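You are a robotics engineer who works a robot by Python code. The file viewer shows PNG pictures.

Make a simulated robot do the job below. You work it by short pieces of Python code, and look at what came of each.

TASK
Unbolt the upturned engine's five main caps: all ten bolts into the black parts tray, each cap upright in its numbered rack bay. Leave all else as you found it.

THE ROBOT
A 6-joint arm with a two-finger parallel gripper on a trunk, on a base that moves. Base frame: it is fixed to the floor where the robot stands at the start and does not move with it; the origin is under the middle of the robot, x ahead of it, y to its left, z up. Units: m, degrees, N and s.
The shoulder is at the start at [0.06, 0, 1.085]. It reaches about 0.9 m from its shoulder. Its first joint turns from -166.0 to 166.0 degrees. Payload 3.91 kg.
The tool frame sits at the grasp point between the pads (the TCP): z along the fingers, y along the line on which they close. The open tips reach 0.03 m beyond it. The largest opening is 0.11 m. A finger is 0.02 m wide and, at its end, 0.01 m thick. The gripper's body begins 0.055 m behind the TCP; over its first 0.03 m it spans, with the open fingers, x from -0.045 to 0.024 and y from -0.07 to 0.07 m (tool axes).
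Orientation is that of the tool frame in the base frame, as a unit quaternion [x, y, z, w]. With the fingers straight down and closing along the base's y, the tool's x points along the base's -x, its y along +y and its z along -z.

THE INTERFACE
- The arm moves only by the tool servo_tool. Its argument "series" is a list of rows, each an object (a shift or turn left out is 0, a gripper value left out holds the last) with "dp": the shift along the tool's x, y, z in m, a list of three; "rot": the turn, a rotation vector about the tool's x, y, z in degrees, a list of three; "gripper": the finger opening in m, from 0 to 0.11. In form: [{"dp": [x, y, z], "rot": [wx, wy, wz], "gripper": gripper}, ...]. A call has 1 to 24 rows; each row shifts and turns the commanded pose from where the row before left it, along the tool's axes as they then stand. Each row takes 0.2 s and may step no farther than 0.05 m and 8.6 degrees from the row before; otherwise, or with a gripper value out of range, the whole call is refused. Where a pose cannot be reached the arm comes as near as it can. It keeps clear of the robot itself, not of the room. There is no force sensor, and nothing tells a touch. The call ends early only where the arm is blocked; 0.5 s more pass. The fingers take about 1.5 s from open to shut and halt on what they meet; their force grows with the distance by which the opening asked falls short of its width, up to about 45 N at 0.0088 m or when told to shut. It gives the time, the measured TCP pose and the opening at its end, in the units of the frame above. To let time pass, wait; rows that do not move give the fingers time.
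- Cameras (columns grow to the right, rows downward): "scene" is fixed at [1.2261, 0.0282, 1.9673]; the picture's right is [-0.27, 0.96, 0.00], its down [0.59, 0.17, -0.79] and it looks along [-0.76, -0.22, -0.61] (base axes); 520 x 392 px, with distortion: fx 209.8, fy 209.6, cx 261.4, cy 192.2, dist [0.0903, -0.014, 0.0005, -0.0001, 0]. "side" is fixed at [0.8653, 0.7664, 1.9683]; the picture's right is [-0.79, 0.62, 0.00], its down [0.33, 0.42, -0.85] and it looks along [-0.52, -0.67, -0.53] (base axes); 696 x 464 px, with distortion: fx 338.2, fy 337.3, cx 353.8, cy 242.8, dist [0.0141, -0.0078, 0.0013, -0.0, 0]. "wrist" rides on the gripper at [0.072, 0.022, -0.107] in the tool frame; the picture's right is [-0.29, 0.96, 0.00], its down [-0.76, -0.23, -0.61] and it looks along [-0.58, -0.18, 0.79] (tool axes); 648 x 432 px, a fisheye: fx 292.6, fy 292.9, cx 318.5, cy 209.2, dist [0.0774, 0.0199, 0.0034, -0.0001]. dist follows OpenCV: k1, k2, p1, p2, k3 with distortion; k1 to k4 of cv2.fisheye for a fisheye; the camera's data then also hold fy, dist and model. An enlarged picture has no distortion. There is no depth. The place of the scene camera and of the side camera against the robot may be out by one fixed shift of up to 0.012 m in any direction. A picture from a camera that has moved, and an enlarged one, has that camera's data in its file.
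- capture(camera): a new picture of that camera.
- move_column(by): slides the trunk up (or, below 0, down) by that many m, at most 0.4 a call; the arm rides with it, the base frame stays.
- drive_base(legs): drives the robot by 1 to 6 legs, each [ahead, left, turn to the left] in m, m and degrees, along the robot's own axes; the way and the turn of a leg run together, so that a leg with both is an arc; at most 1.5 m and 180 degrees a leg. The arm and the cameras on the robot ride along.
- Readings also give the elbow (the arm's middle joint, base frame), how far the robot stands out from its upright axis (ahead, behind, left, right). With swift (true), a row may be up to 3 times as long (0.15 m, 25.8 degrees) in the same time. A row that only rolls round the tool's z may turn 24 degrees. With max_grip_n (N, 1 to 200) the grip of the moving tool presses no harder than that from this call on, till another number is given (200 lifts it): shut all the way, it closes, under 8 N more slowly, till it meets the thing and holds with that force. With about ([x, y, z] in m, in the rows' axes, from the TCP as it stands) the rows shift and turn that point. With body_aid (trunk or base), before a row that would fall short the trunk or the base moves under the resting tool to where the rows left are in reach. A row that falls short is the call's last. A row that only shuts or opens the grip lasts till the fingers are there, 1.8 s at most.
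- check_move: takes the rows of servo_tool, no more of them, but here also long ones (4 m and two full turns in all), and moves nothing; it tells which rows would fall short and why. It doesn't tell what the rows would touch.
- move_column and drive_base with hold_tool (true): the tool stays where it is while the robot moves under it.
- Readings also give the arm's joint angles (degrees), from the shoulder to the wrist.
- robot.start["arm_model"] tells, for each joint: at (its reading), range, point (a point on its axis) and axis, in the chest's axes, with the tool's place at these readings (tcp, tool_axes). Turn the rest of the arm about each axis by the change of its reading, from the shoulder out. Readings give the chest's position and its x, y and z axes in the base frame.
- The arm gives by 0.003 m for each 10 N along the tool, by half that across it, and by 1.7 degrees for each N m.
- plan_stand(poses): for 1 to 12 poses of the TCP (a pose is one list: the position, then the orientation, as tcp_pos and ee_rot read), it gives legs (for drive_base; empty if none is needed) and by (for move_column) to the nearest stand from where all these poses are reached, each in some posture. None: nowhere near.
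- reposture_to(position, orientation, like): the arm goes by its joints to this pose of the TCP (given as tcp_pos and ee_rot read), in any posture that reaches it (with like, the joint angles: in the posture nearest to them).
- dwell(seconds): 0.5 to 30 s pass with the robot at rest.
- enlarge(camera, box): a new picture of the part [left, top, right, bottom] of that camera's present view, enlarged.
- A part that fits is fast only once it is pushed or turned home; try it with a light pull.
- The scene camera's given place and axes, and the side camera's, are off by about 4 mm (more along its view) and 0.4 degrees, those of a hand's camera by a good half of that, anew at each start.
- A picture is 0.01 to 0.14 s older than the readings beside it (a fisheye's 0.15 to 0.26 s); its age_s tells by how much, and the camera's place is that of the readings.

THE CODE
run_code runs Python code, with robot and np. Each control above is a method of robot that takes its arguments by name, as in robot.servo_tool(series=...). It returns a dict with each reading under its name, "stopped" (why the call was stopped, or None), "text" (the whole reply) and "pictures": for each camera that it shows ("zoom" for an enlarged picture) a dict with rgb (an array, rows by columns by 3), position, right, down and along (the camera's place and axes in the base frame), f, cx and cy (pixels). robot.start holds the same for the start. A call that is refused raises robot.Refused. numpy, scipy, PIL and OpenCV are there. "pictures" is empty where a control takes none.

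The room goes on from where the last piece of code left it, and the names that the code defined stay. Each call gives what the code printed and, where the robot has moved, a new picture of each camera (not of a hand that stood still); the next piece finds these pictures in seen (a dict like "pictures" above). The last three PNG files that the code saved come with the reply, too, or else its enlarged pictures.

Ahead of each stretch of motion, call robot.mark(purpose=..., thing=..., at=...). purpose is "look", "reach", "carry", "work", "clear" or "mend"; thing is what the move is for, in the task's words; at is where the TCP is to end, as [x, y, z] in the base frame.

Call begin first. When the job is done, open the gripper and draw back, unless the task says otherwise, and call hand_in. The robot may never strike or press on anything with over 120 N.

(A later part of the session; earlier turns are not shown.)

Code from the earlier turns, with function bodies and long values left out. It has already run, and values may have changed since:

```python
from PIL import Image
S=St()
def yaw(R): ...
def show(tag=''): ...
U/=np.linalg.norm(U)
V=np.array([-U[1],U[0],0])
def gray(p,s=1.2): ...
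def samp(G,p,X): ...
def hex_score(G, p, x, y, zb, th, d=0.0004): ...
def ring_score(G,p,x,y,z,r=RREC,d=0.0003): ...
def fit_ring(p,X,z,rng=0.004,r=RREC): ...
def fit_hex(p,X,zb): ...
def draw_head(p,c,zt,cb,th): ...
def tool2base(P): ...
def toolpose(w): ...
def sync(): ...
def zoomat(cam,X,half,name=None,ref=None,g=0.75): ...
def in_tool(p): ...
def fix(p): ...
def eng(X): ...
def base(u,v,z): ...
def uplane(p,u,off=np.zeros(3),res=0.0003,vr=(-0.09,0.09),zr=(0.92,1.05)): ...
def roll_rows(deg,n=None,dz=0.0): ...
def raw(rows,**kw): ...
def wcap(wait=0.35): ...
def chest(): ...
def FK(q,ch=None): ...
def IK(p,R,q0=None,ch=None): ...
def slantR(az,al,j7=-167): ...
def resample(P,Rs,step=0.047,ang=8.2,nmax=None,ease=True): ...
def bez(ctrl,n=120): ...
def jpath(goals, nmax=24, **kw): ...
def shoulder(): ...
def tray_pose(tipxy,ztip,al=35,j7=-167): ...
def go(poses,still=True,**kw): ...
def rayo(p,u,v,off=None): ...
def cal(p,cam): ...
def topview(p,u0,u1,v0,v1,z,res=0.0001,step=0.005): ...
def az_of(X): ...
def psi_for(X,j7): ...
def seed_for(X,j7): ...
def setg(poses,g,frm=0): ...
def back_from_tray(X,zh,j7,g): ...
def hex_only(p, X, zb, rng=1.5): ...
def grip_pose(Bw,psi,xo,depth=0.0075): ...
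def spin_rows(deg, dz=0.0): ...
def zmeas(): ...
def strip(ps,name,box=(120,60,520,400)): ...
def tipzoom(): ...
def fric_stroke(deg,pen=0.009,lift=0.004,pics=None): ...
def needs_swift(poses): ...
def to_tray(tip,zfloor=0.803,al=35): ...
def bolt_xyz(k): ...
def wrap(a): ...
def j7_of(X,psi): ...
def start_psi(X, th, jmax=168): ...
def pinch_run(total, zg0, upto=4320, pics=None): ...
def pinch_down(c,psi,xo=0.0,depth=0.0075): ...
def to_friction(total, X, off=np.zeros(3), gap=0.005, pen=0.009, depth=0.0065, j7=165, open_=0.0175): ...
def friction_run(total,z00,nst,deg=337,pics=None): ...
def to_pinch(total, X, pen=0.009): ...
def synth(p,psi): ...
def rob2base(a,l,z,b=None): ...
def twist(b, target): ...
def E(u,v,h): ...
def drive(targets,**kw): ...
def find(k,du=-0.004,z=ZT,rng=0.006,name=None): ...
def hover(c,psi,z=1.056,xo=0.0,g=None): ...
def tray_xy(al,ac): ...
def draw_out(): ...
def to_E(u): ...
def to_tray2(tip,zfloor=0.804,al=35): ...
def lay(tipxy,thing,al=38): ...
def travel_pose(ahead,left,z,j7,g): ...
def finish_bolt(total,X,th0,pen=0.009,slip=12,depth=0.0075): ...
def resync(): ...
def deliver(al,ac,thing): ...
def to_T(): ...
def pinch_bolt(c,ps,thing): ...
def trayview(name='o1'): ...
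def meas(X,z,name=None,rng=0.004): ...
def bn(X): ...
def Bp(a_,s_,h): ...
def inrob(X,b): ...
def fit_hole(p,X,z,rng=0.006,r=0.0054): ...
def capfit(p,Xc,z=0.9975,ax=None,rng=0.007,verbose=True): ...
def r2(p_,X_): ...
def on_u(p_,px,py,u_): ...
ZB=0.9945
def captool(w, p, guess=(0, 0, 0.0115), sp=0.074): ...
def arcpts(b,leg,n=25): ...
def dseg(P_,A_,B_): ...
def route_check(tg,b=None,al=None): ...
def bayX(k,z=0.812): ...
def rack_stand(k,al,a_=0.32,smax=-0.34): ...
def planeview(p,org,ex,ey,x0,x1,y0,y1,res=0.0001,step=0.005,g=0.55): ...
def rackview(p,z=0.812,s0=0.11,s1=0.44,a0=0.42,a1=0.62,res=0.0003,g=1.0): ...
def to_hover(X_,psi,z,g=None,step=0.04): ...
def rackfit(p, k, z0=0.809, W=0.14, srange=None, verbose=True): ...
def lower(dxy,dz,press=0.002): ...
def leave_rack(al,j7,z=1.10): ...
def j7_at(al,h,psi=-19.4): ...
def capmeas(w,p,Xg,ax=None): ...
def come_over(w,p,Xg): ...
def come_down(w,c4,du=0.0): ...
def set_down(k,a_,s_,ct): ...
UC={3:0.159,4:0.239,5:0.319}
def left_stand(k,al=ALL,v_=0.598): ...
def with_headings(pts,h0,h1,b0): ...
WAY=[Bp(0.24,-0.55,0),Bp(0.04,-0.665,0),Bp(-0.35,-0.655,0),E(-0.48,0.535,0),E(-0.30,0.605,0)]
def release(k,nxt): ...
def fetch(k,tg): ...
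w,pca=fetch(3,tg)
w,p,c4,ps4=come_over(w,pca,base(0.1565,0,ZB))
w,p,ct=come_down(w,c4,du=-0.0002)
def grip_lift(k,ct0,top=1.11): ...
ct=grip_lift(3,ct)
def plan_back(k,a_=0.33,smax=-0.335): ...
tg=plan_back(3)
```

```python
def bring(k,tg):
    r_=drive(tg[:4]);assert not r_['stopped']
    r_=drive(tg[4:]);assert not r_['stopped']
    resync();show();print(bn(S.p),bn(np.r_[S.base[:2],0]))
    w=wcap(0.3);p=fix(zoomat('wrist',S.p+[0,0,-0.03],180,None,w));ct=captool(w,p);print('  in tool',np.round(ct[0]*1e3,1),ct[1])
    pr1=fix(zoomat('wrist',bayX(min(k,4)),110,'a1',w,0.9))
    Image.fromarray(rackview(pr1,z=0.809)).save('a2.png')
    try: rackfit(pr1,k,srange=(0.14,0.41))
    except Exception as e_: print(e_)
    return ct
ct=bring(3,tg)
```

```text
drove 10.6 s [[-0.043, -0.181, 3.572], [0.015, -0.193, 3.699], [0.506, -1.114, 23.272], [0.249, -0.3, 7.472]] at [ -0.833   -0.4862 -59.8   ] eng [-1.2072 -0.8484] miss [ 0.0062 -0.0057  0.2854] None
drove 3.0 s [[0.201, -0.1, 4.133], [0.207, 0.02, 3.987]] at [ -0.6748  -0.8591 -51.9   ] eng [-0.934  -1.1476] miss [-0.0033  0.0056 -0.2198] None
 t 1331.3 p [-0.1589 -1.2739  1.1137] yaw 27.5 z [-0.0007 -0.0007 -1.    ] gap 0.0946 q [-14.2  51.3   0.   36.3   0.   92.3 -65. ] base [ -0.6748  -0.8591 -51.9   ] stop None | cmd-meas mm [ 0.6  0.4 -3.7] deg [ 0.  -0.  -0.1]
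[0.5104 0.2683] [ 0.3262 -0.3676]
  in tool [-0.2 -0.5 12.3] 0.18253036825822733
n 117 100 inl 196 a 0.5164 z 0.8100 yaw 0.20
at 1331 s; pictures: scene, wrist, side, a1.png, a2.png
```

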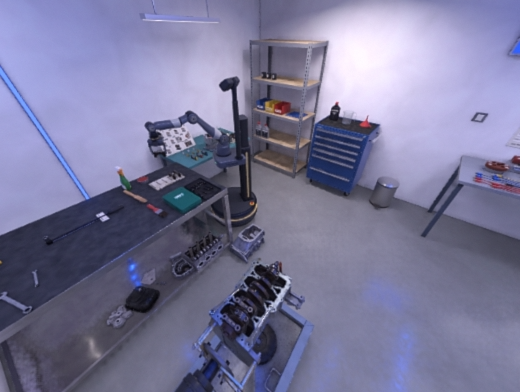

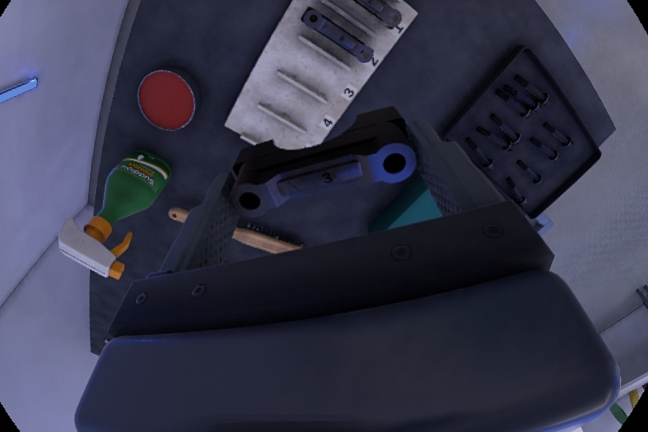

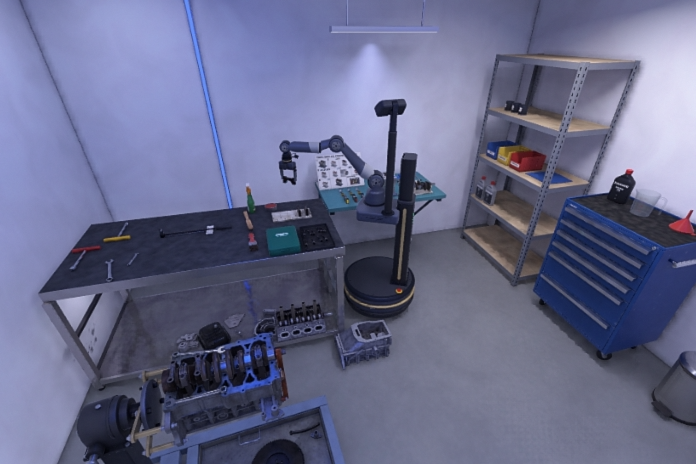

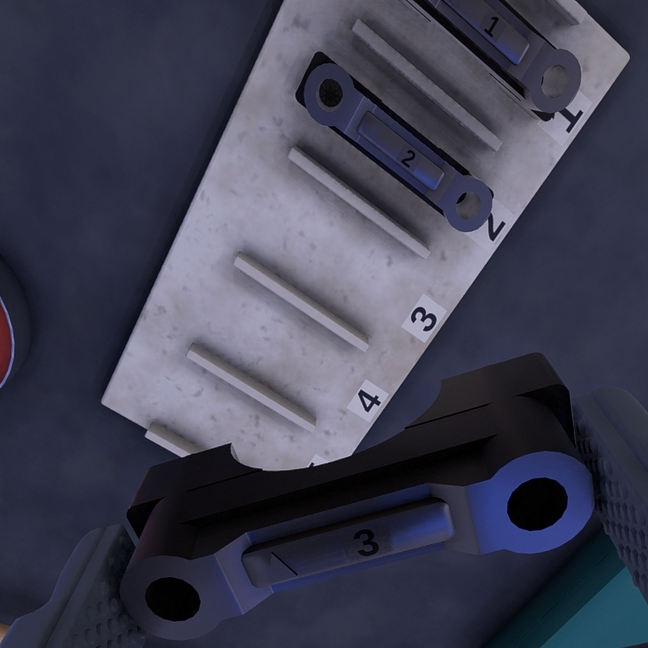

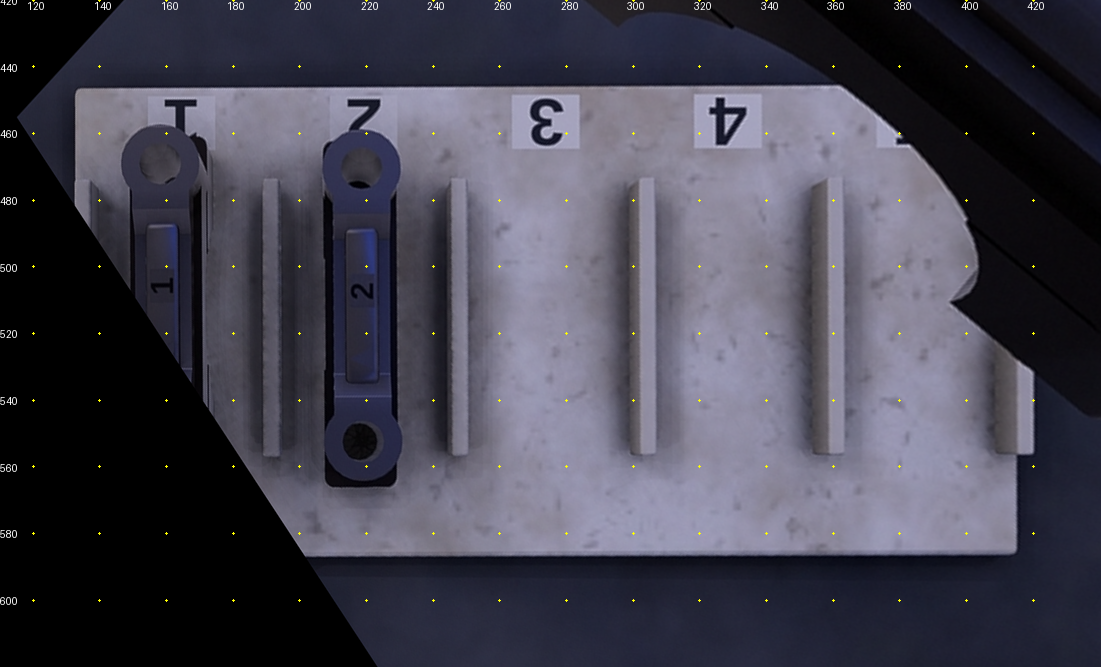

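```python
_lower=lower
def lower(dxy,dz,press=None): _lower(dxy,dz,0.0008)
ct3=set_down(3,0.5164,0.2742,ct)
```

```text
t 1333.3 p [-0.1546 -1.2829  0.9218] yaw -22.5 z [-0.002   0.0004 -1.    ] gap 0.0946 q [-13.8  62.6   0.   49.   -0.1  68.4 -15.4] base [ -0.6748  -0.8591 -51.9   ] stop None | cmd-meas mm [-1.1  1.1 -1.8] deg [-0.  -0.1 -0.2]
[0.5171 0.2757]
  in tool [-0.2 -0.6 12.2] 0.18587708813478798
n 72 68 inl 122 a 0.5172 z 0.8103 yaw 0.16
  dxy [-0.0002  0.0017] dz 0.054553050919325385
 t 1334.9 p [-0.157  -1.2796  0.8671] yaw -22.5 z [-0.002   0.0004 -1.    ] gap 0.0946 q [-13.9  67.    0.   50.5  -0.1  62.5 -15.3] base [ -0.6748  -0.8591 -51.9   ] stop None | cmd-meas mm [ 1.1 -0.5 -2.5] deg [-0.  -0.1 -0.2]
  in tool [-0.2 -0.6 12.2] 0.1809304336023274 lag mm 2.4 2.5
n 55 50 inl 89 a 0.5161 z 0.8095 yaw 0.21
  feet above floor mm 0.4
at 1335 s; pictures: scene, wrist, side, a3.png, a1.png, a2.png
```

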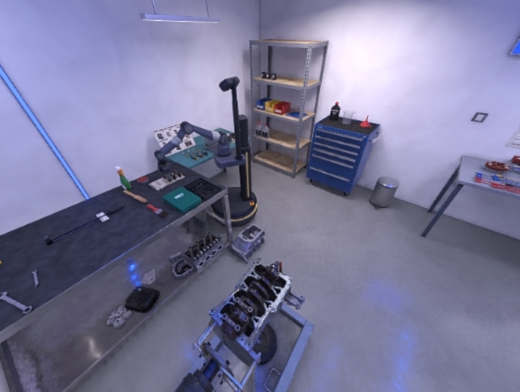

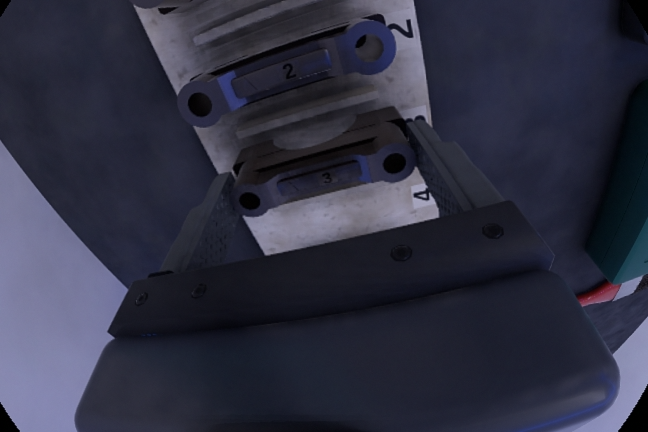

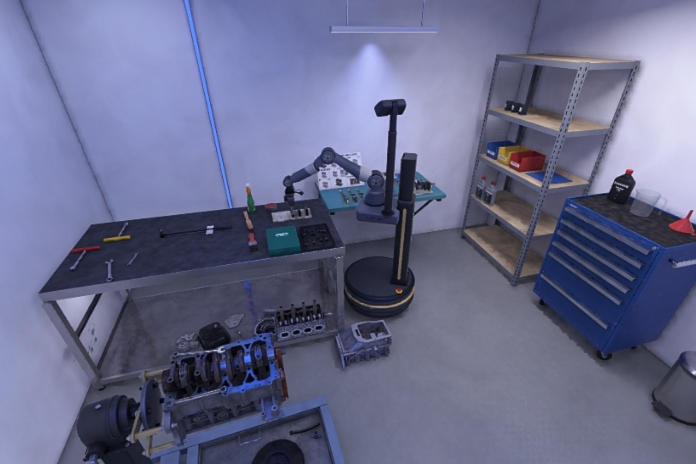

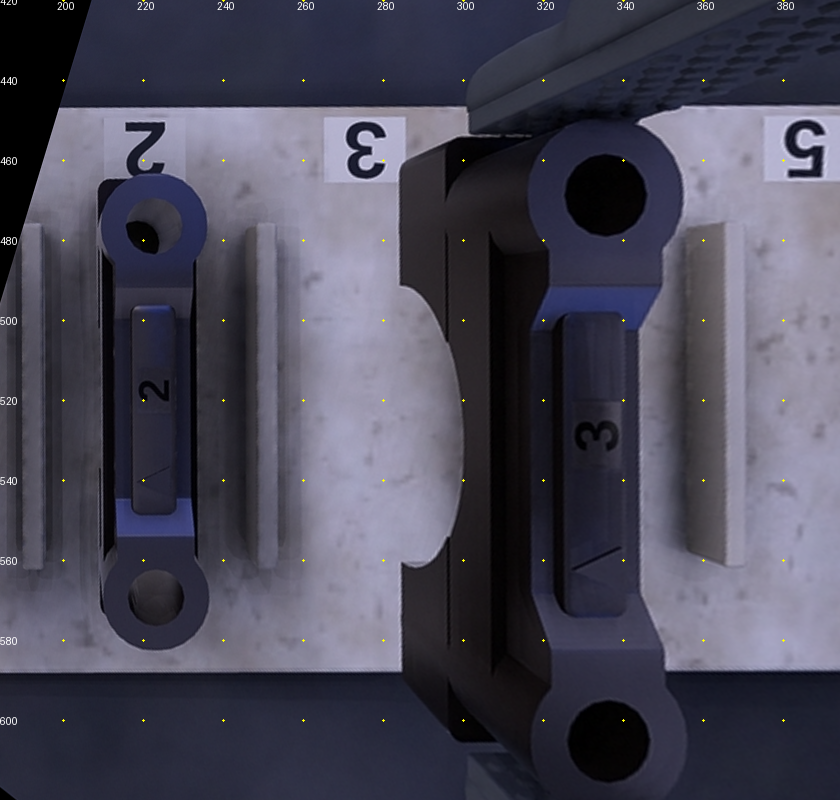

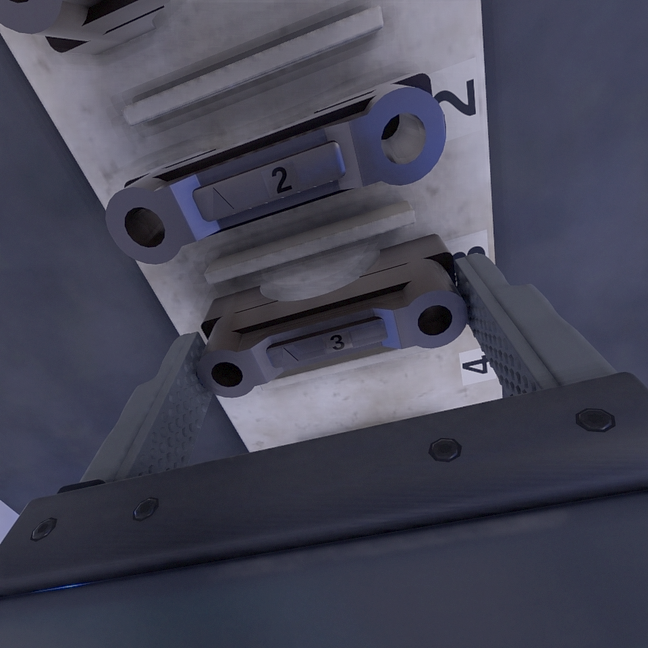

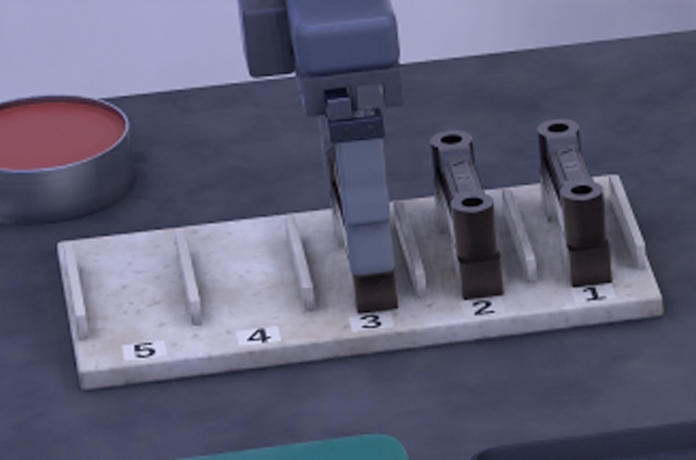

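```python
tg=release(3,4)
Image.open('a2.png').save('a3.png')
w,pca=fetch(4,tg)
```

```text
8 every row is in reach
 t 1336.0 p [-0.157  -1.2799  0.8673] yaw -22.5 z [-0.002   0.0004 -1.    ] gap 0.1095 q [-13.9  67.1   0.   50.3  -0.1  62.7 -15.3] base [ -0.6748  -0.8591 -51.9   ] stop None | cmd-meas mm [ 1.1 -0.2 -2.7] deg [-0.  -0.1 -0.2]
 t 1338.0 p [-0.1579 -1.2665  1.1135] yaw 27.1 z [ 0.  0. -1.] gap 0.1095 q [-14.8  50.6   0.   37.7   0.   91.8 -64. ] base [ -0.6748  -0.8591 -51.9   ] stop None | cmd-meas mm [-0.  -0.6 -3.5] deg [-0.   0.  -0.2]
len 2.50 sump 0.373 stand 0.338 hand max a 0.504 max s 0.739
[[0.5, 0.27], [0.48, 0.17], [0.46, 0.07], [0.39, 0.01], [0.31, -0.06], [0.17, -0.08], [0.01, -0.09], [-0.35, 0.05], [-0.76, 0.31], [-0.87, 0.43], [-0.9, 0.5], [-0.9, 0.59], [-0.89, 0.69]]
drove 10.9 s [[-0.201, -0.021, -3.751], [-0.209, 0.097, -4.289], [-0.248, 0.301, -7.253], [-0.492, 1.12, -22.59]] at [  0.3153   0.5991 -89.4   ] eng [-0.4848  0.5568] miss [0.0027 0.0221 0.3831] None
len 0.45 sump 1.100 stand 0.338 hand max a -0.874 max s 0.739
[[-0.87, 0.38], [-0.89, 0.45], [-0.91, 0.52], [-0.9, 0.62], [-0.89, 0.73]]
drove 3.1 s [[0.011, 0.191, -3.973], [0.069, 0.254, -4.896]] at [  0.7527   0.4893 -98.3   ] eng [-0.0357  0.5985] miss [ 0.0011  0.0002 -0.0307] None
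 t 1352.0 p [ 0.8134 -0.1677  1.1141] yaw -19.6 z [-0.0018  0.0025 -1.    ] gap 0.1095 q [-14.7  50.5   0.   37.9   0.   91.7 -63.9] base [  0.7527   0.4893 -98.3   ] stop None | cmd-meas mm [-0.4  0.7 -4.1] deg [-0.1 -0.1 -0. ]
[ 0.2399 -0.001   1.1141]
centre [238.4052   0.1684 994.5   ] spacing 73.77 psi -18.14 r [np.float64(5.66), np.float64(5.69)] res [np.float64(0.065), np.float64(0.056)] sc [np.float64(0.99), np.float64(0.99)]
  cap [238.6   0.1 993.8] tool frame [  1.    0.9 120.3] dpsi 1.43 tilt [-0.0018  0.0025]
at 1352 s; pictures: scene, wrist, side, a3.png, a1.png, a2.png
```

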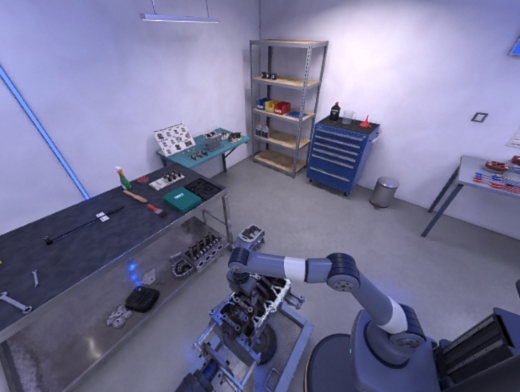

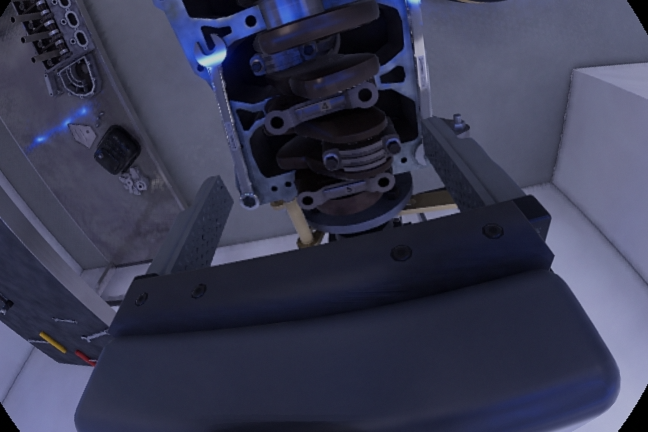

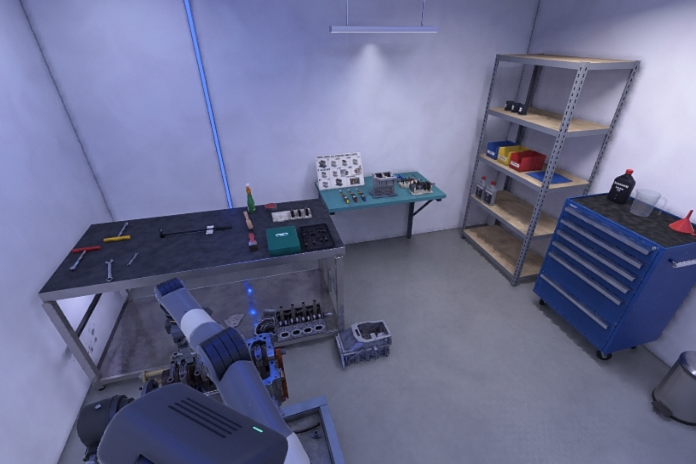

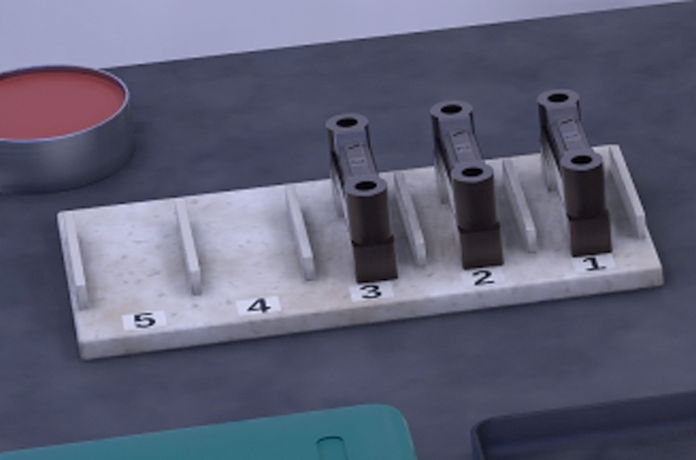

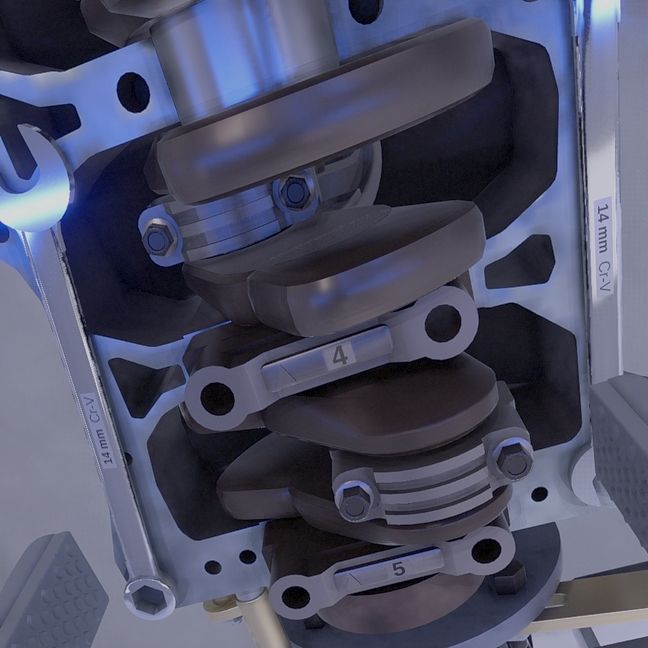

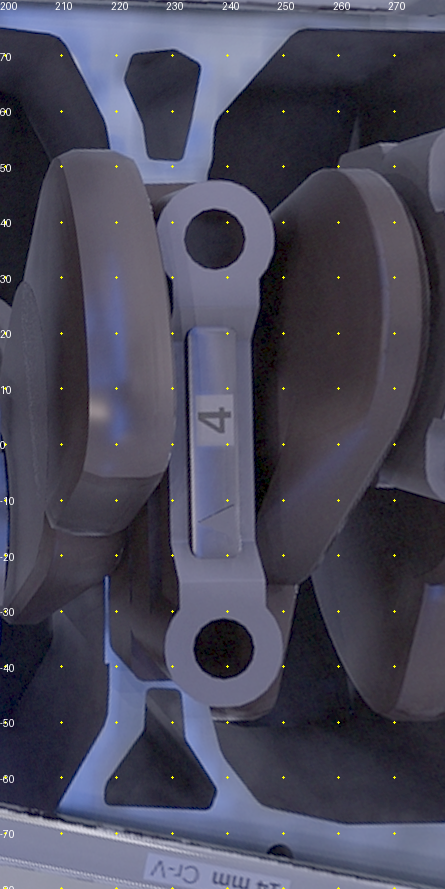

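```python
def come_down(w,c4,du=0.0):
    tp,tR=toolpose(w);t_=tR.T@(c4-tp)
    off=(c4-(tp+tR[:,2]*0.02))[:2]+du*U[:2]
    print('  shift',np.round([off@U[:2]*1e3,off@V[:2]*1e3],1))
    tgt=np.r_[S.cp[:2]+off,S.cp[2]-(t_[2]-0.0125)];P_=bez([S.cp,np.r_[tgt[:2],S.cp[2]-0.012],tgt],30)
    go(resample(list(P_),[S.cR]*30,step=0.016));show()
    w=wcap(0.1);p=fix(zoomat('wrist',c4,180,'a2',w,0.5));ct=captool(w,p);print('  in tool',np.round(ct[0]*1e3,1),ct[1])
    return w,p,ct
S.cp[2]+=0.002
w,p,c4,ps4=come_over(w,pca,base(0.2385,0,ZB))
if np.linalg.norm((c4-S.p)[:2])<0.004 and abs(wrap(ps4-yaw(S.R)))<0.8: w,p,ct=come_down(w,c4,du=0.0)
```

```text
centre [238.4057   0.1663 994.5   ] spacing 73.76 psi -18.13 r [np.float64(5.66), np.float64(5.69)] res [np.float64(0.068), np.float64(0.064)] sc [np.float64(0.99), np.float64(0.99)]
  cap [238.6   0.1 993.8] tool frame [  1.    0.9 120.4] dpsi 1.45 tilt [-0.0018  0.0025]
 t 1353.1 p [ 0.8123 -0.1656  1.053 ] yaw -18.3 z [-0.0003 -0.002  -1.    ] gap 0.1095 q [-14.8  51.6   0.   46.1   0.   82.1 -65.2] base [  0.7527   0.4894 -98.3   ] stop None | cmd-meas mm [-0.1 -0.  -1. ] deg [ 0.1 -0.   0.2]
centre [238.3687   1.4025 994.5   ] spacing 72.64 psi -18.25 r [np.float64(5.56), np.float64(5.6)] res [np.float64(0.072), np.float64(0.072)] sc [np.float64(0.99), np.float64(0.99)]
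  cap [239.7   1.  991.4] tool frame [-0.6 -0.9 61.2] dpsi 0.09 tilt [-0.0012 -0.0004]
  shift [ 0.5 -0.9]
 t 1354.6 p [ 0.8126 -0.1672  1.0048] yaw -18.3 z [-0.0006 -0.004  -1.    ] gap 0.1095 q [-14.7  54.4   0.   49.7   0.   75.7 -65.3] base [  0.7527   0.4894 -98.3   ] stop None | cmd-meas mm [-0.2  0.5 -1.5] deg [ 0.2 -0.   0.2]
  in tool [-1.8  0.2  8.7] 0.18070169747070963
at 1355 s; pictures: scene, wrist, side, a1.png, a2.png
```

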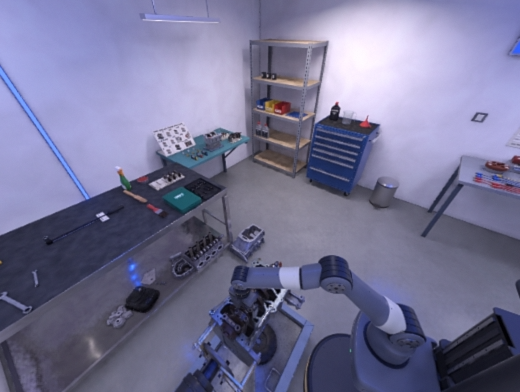

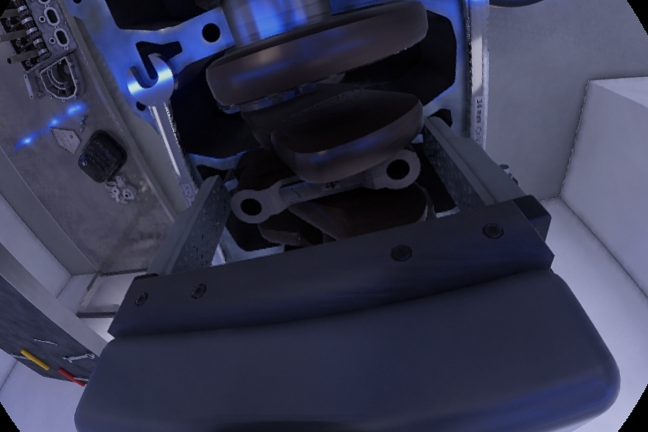

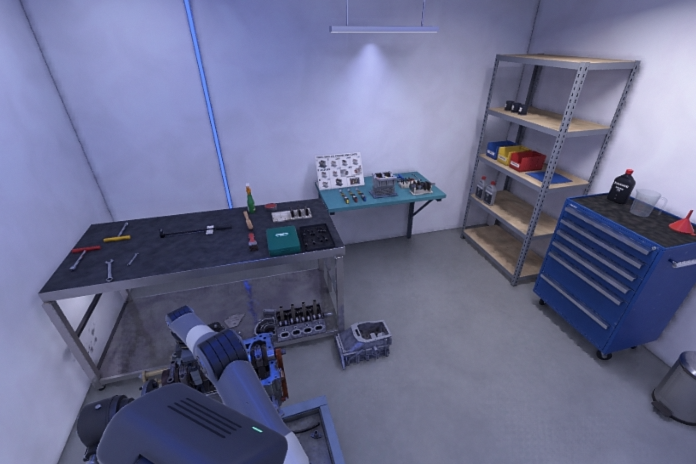

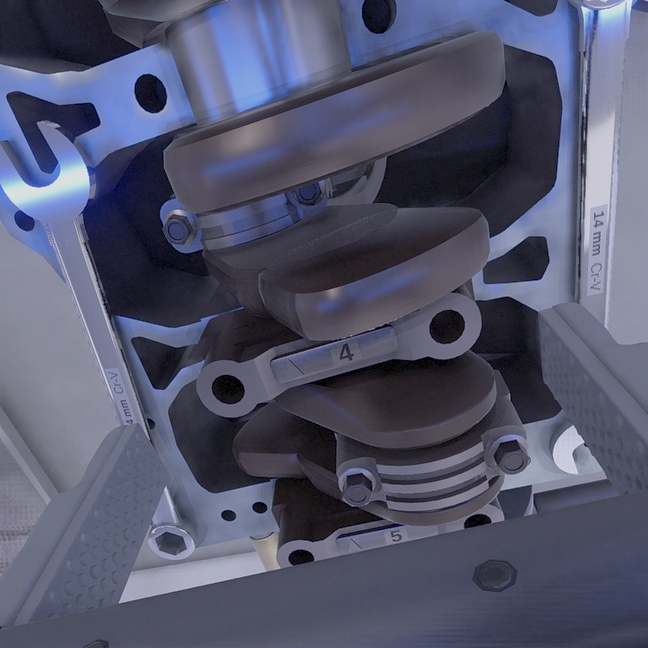

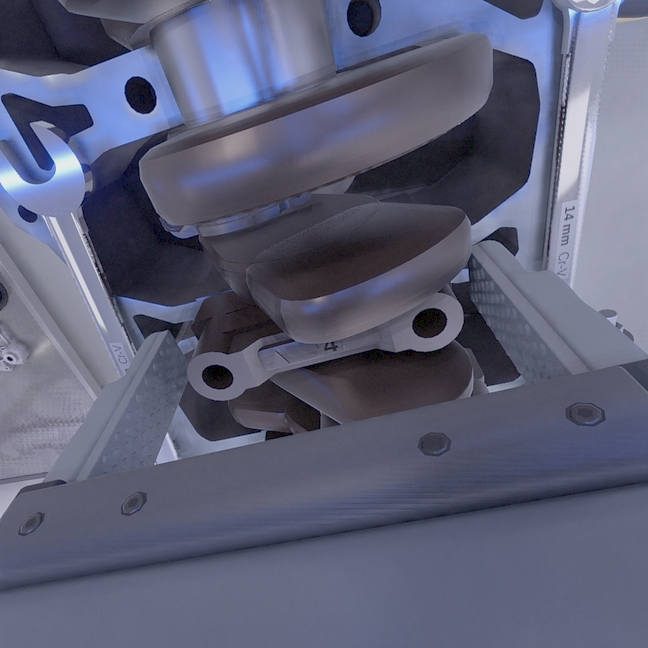

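```python
ct=grip_lift(4,ct)
zoomat('scene',base(0.22,0,1.0),32,'a2')
if ct is not None: tg=plan_back(4,0.34,-0.335)
```

```text
t 1355.7 p [ 0.8126 -0.1676  1.0049] yaw -18.3 z [-0.0023 -0.0017 -1.    ] gap 0.0945 q [-14.6  54.5   0.   49.4  -0.1  75.9 -65.2] base [  0.7527   0.4894 -98.3   ] stop None | cmd-meas mm [-0.2  0.9 -1.6] deg [ 0.1 -0.1  0.2]
 t 1356.9 p [ 0.8125 -0.1672  1.0245] yaw -18.3 z [ 0.  0. -1.] gap 0.0945 q [-14.7  53.4   0.   47.9  -0.1  78.6 -65.2] base [  0.7526   0.4894 -98.3   ] stop None | cmd-meas mm [-0.1  0.5 -1.2] deg [-0.  -0.   0.2]
  in tool [-1.1 -0.6  8.8] -0.015398304203273483
 t 1358.5 p [ 0.815  -0.1666  1.1111] yaw -18.3 z [ 0.  0. -1.] gap 0.0945 q [-14.8  50.4   0.   38.4  -0.1  91.1 -65.1] base [  0.7527   0.4894 -98.3   ] stop None | cmd-meas mm [-2.6 -0.1 -1.1] deg [-0.  -0.   0.2]
  in tool [-1.  -0.6  8.8] 0.001254981035600622
[0.6406 0.1538] [ -0.6501  -0.8844 -50.8896] [ 0.3401 -0.3351]
len 2.54 sump 0.373 stand 0.339 hand max a 0.508 max s 0.739
[[-0.89, 0.74], [-0.9, 0.63], [-0.91, 0.52], [-0.88, 0.46], [-0.85, 0.39], [-0.52, 0.15], [-0.09, -0.06], [0.11, -0.08], [0.26, -0.07], [0.36, -0.02], [0.43, 0.05], [0.47, 0.14], [0.5, 0.25]]
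at 1359 s; pictures: scene, wrist, side, a1.png, a2.png
```

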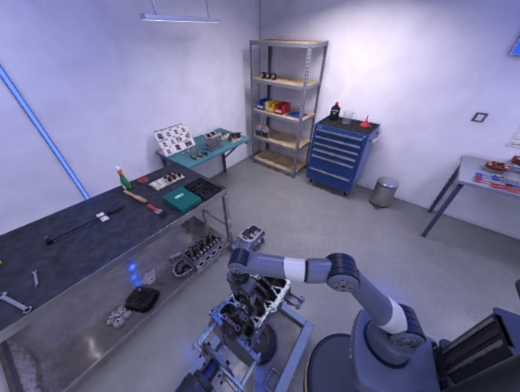

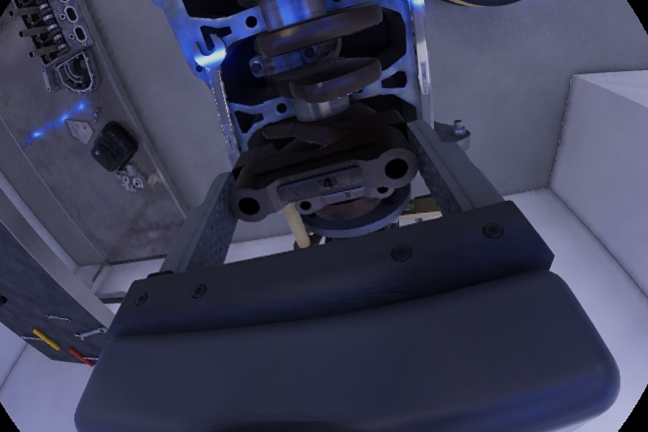

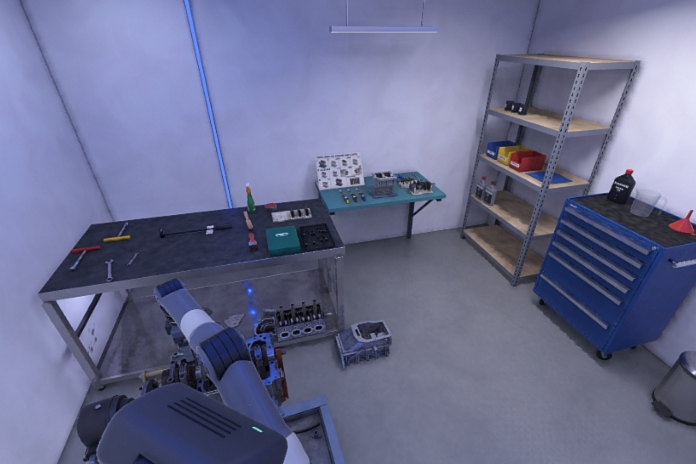

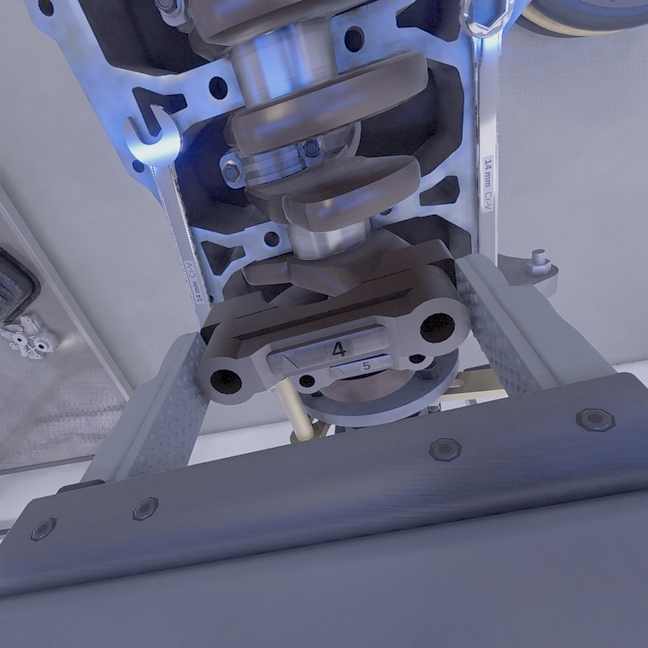

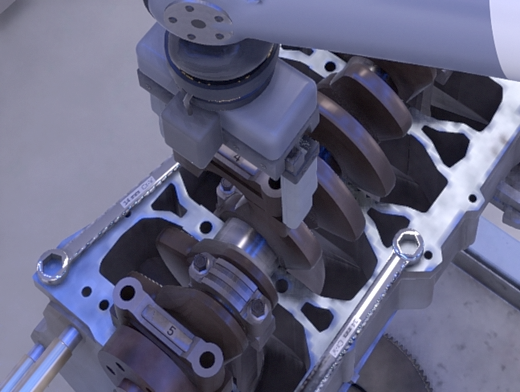

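```python
ct=bring(4,tg)
```

```text
drove 11.3 s [[-0.068, -0.255, 4.952], [0.011, -0.193, 3.618], [0.49, -1.121, 22.766], [0.247, -0.303, 7.309]] at [ -0.8535  -0.499  -58.9   ] eng [-1.2222 -0.8673] miss [-0.0143 -0.0185  0.7546] None
drove 3.1 s [[0.2, -0.078, 3.568], [0.236, 0.023, 4.443]] at [ -0.6516  -0.8858 -50.9   ] eng [-0.9033 -1.1651] miss [-0.0015 -0.0014 -0.0104] None
 t 1372.9 p [-0.1304 -1.2861  1.1128] yaw 28.9 z [-0.0032 -0.0019 -1.    ] gap 0.0945 q [-14.8  50.1   0.   38.8  -0.1  91.  -65.1] base [ -0.6516  -0.8858 -50.9   ] stop None | cmd-meas mm [-0.8 -0.2 -2.8] deg [ 0.  -0.1 -0.1]
[0.5107 0.2993] [ 0.3419 -0.3359]
  in tool [-1.  -0.6  8.8] -0.01162118996333561
n 112 85 inl 180 a 0.5149 z 0.8100 yaw 0.17
at 1373 s; pictures: scene, wrist, side, a1.png, a2.png
```

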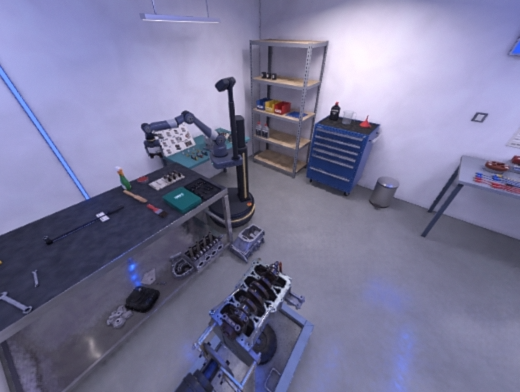

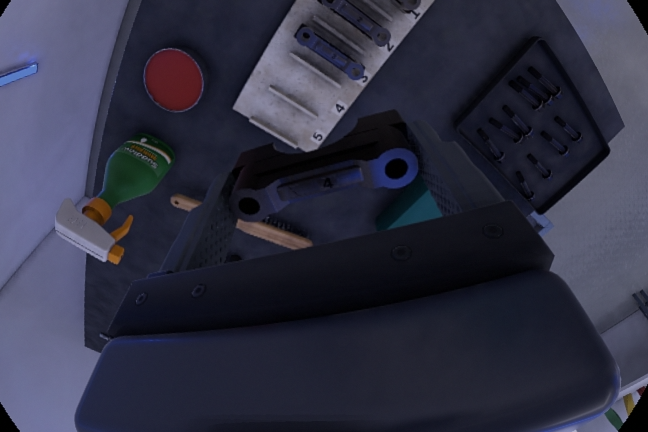

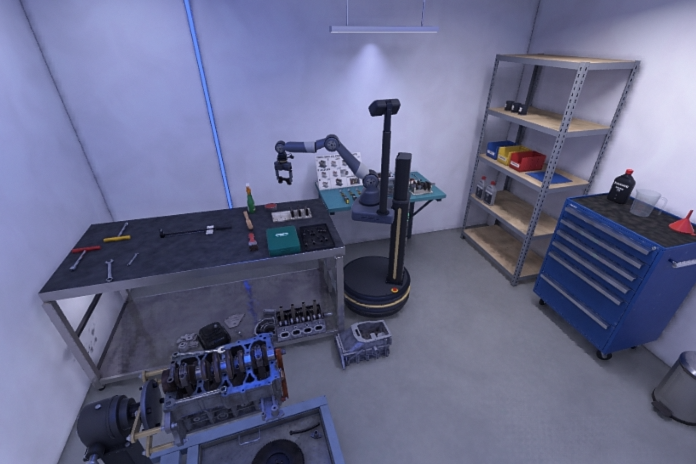

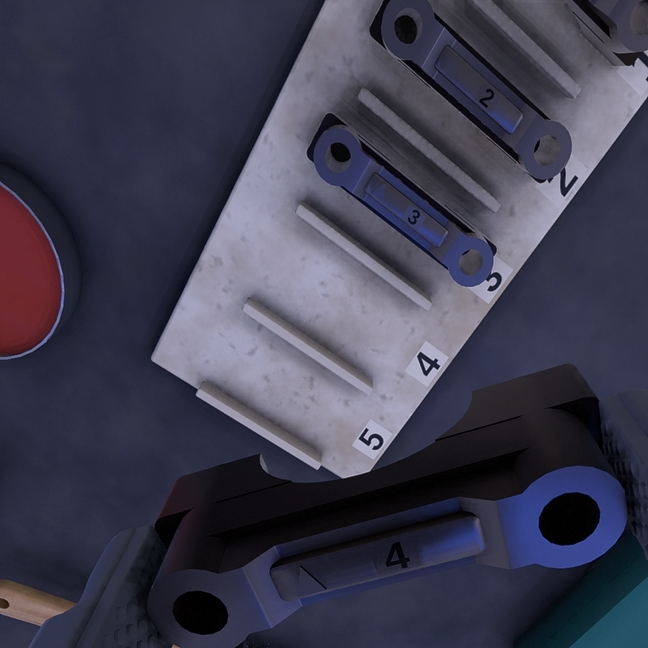

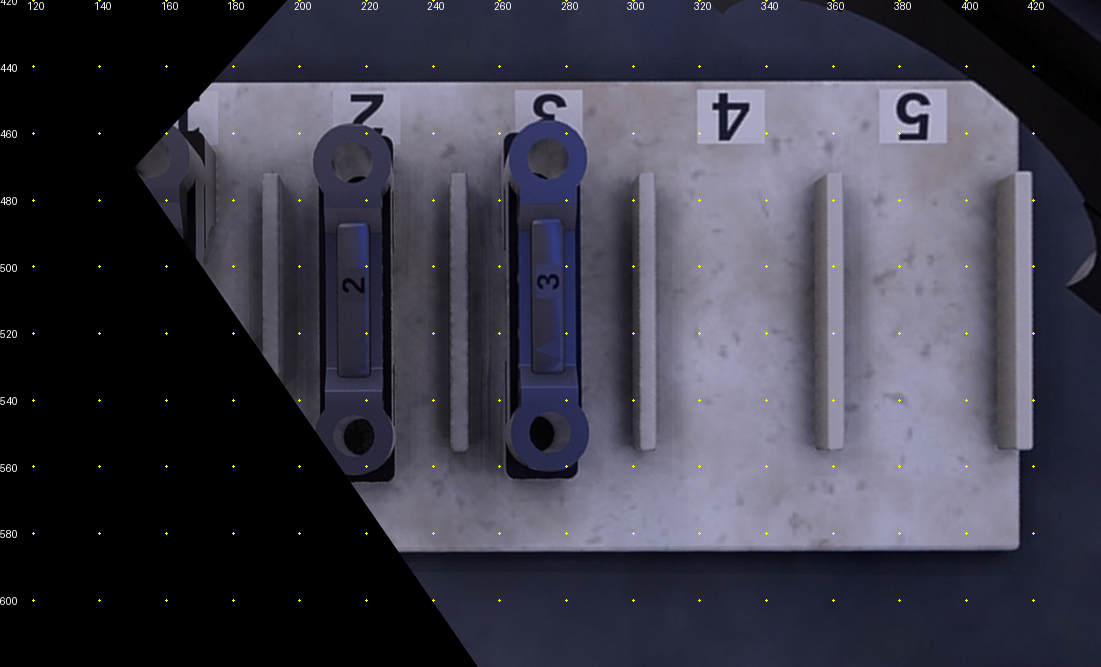

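```python
ct4=set_down(4,0.5155,0.3295,ct)
```

```text
t 1375.5 p [-0.1036 -1.3032  0.9204] yaw -22.4 z [-0.0012 -0.0059 -1.    ] gap 0.0945 q [-15.2  65.8   0.   42.8  -0.2  71.2 -13.5] base [ -0.6516  -0.8858 -50.9   ] stop None | cmd-meas mm [-0.8  0.9 -0.4] deg [ 0.3 -0.1 -0.1]
[0.5162 0.3306]
  in tool [-1.  -0.6  8.8] 0.15795339205655523
n 53 47 inl 94 a 0.5166 z 0.8084 yaw 0.22
  dxy [-0.0021  0.0017] dz 0.057295591032710536
 t 1377.2 p [-0.1039 -1.3002  0.8642] yaw -22.4 z [ 0.0012 -0.0043 -1.    ] gap 0.0945 q [-15.2  70.2   0.   44.3  -0.2  65.3 -13.5] base [ -0.6516  -0.8858 -50.9   ] stop None | cmd-meas mm [-2.5 -0.4 -2.3] deg [ 0.2  0.1 -0.1]
  in tool [-1.  -0.6  8.8] 0.08675132048117007 lag mm 0.8 2.3
n 50 48 inl 83 a 0.5168 z 0.8087 yaw 0.23
  feet above floor mm 0.2
at 1377 s; pictures: scene, wrist, side, a3.png, a1.png, a2.png
```

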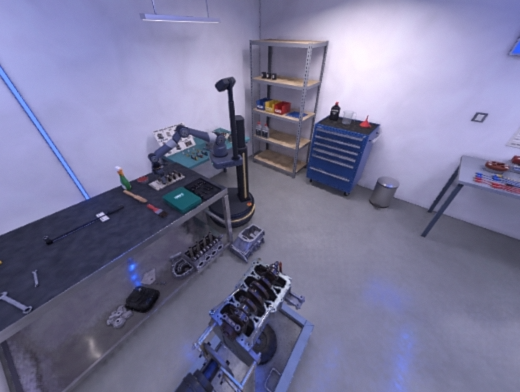

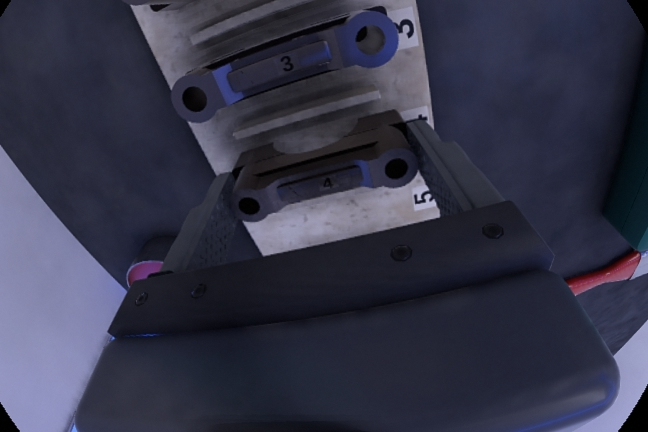

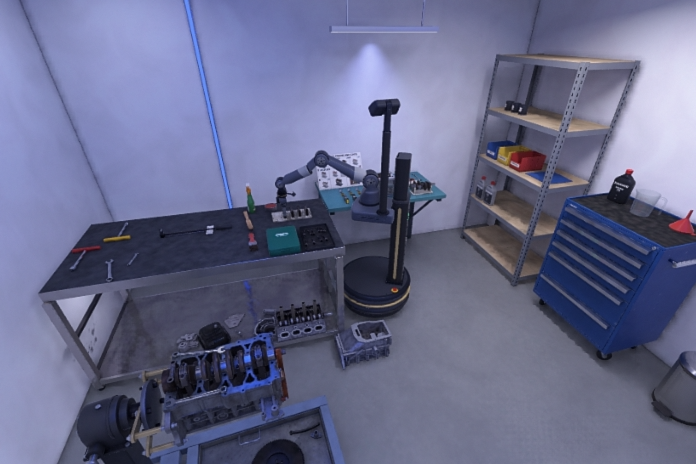

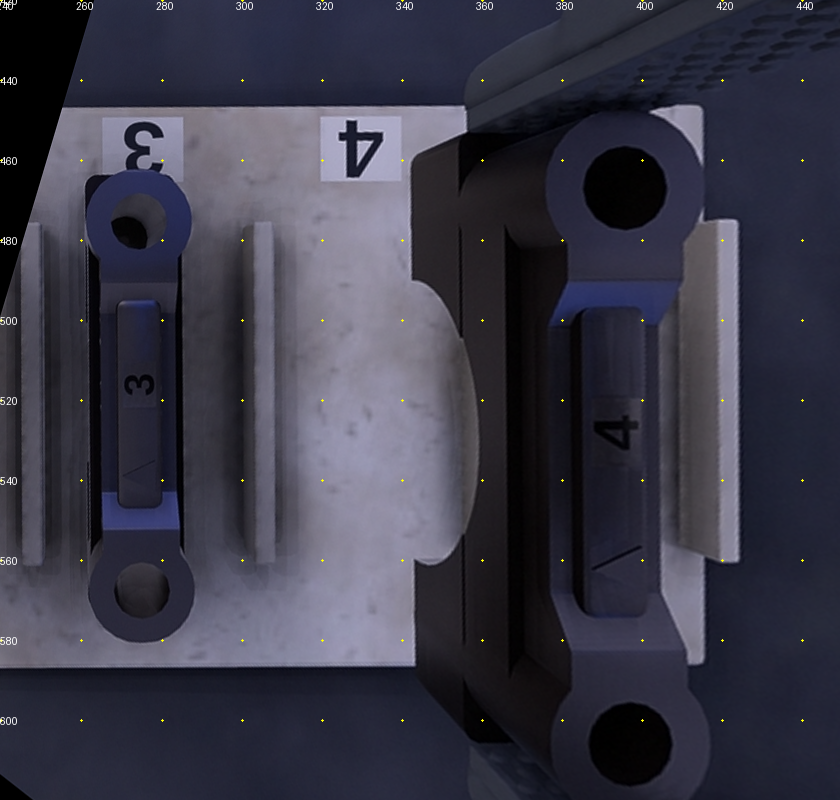

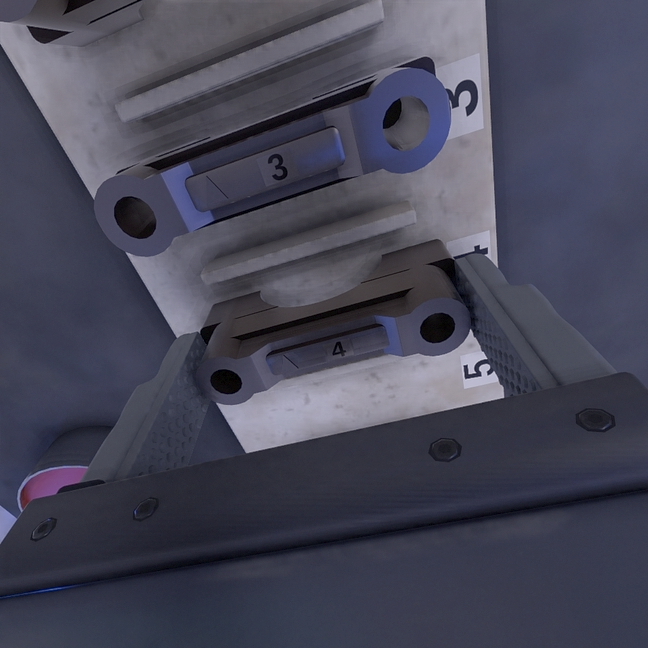

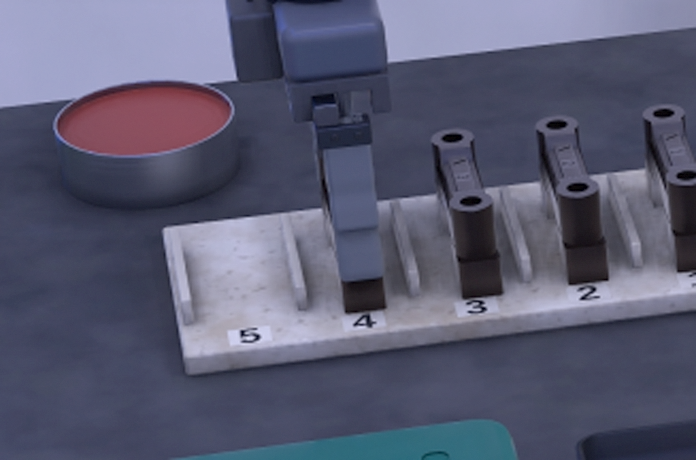

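```python
tg=release(4,5)
Image.open('a2.png').save('a3.png')
w,pca=fetch(5,tg)
```

```text
9 every row is in reach
 t 1377.8 p [-0.1053 -1.302   0.8642] yaw -22.4 z [ 0.0012 -0.0043 -1.    ] gap 0.1094 q [-15.1  70.3   0.   44.   -0.2  65.5 -13.5] base [ -0.6516  -0.8858 -50.9   ] stop None | cmd-meas mm [-1.1  1.4 -2.3] deg [ 0.2  0.1 -0.1]
 t 1380.0 p [-0.128  -1.2846  1.1113] yaw 28.0 z [ 0.001  -0.0039 -1.    ] gap 0.1094 q [-15.1  50.6   0.   38.    0.   91.2 -64.1] base [ -0.6516  -0.8858 -50.9   ] stop None | cmd-meas mm [ 0.3 -0.1 -1.3] deg [ 0.2  0.1 -0.1]
len 2.62 sump 0.372 stand 0.338 hand max a 0.508 max s 0.819
[[0.51, 0.3], [0.48, 0.19], [0.45, 0.07], [0.38, 0.01], [0.31, -0.05], [0.17, -0.08], [0.01, -0.09], [-0.35, 0.06], [-0.76, 0.32], [-0.88, 0.44], [-0.91, 0.51], [-0.91, 0.62], [-0.9, 0.76]]
drove 10.8 s [[-0.236, -0.021, -4.304], [-0.208, 0.099, -4.188], [-0.245, 0.304, -7.082], [-0.473, 1.128, -22.058]] at [  0.3053   0.5749 -88.2   ] eng [-0.4861  0.5306] miss [-0.0073 -0.0021  0.3316] None
len 0.54 sump 1.074 stand 0.338 hand max a -0.856 max s 0.819
[[-0.86, 0.39], [-0.89, 0.46], [-0.91, 0.54], [-0.91, 0.67], [-0.89, 0.81]]
drove 3.7 s [[-0.009, 0.2, -3.837], [0.091, 0.331, -6.232]] at [  0.8285   0.464  -98.7   ] eng [0.0442 0.5999] miss [ 0.0015  0.0015 -0.4307] None
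 t 1394.5 p [ 0.8856 -0.1931  1.1103] yaw -19.5 z [-0.0004 -0.0022 -1.    ] gap 0.1094 q [-15.1  50.7   0.   38.    0.   91.2 -63.9] base [  0.8285   0.464  -98.7   ] stop None | cmd-meas mm [-0.1  0.2 -0.3] deg [ 0.1 -0.  -0.1]
[ 0.3164 -0.0009  1.1103]
centre [321.1799  -0.0001 994.5   ] spacing 73.01 psi -19.70 r [np.float64(5.59), np.float64(5.61)] res [np.float64(0.061), np.float64(0.076)] sc [np.float64(0.99), np.float64(1.0)]
  cap [322.2  -0.3 991.5] tool frame [ -5.8   0.9 118.8] dpsi -0.21 tilt [-0.0004 -0.0022]
at 1395 s; pictures: scene, wrist, side, a3.png, a1.png, a2.png
```

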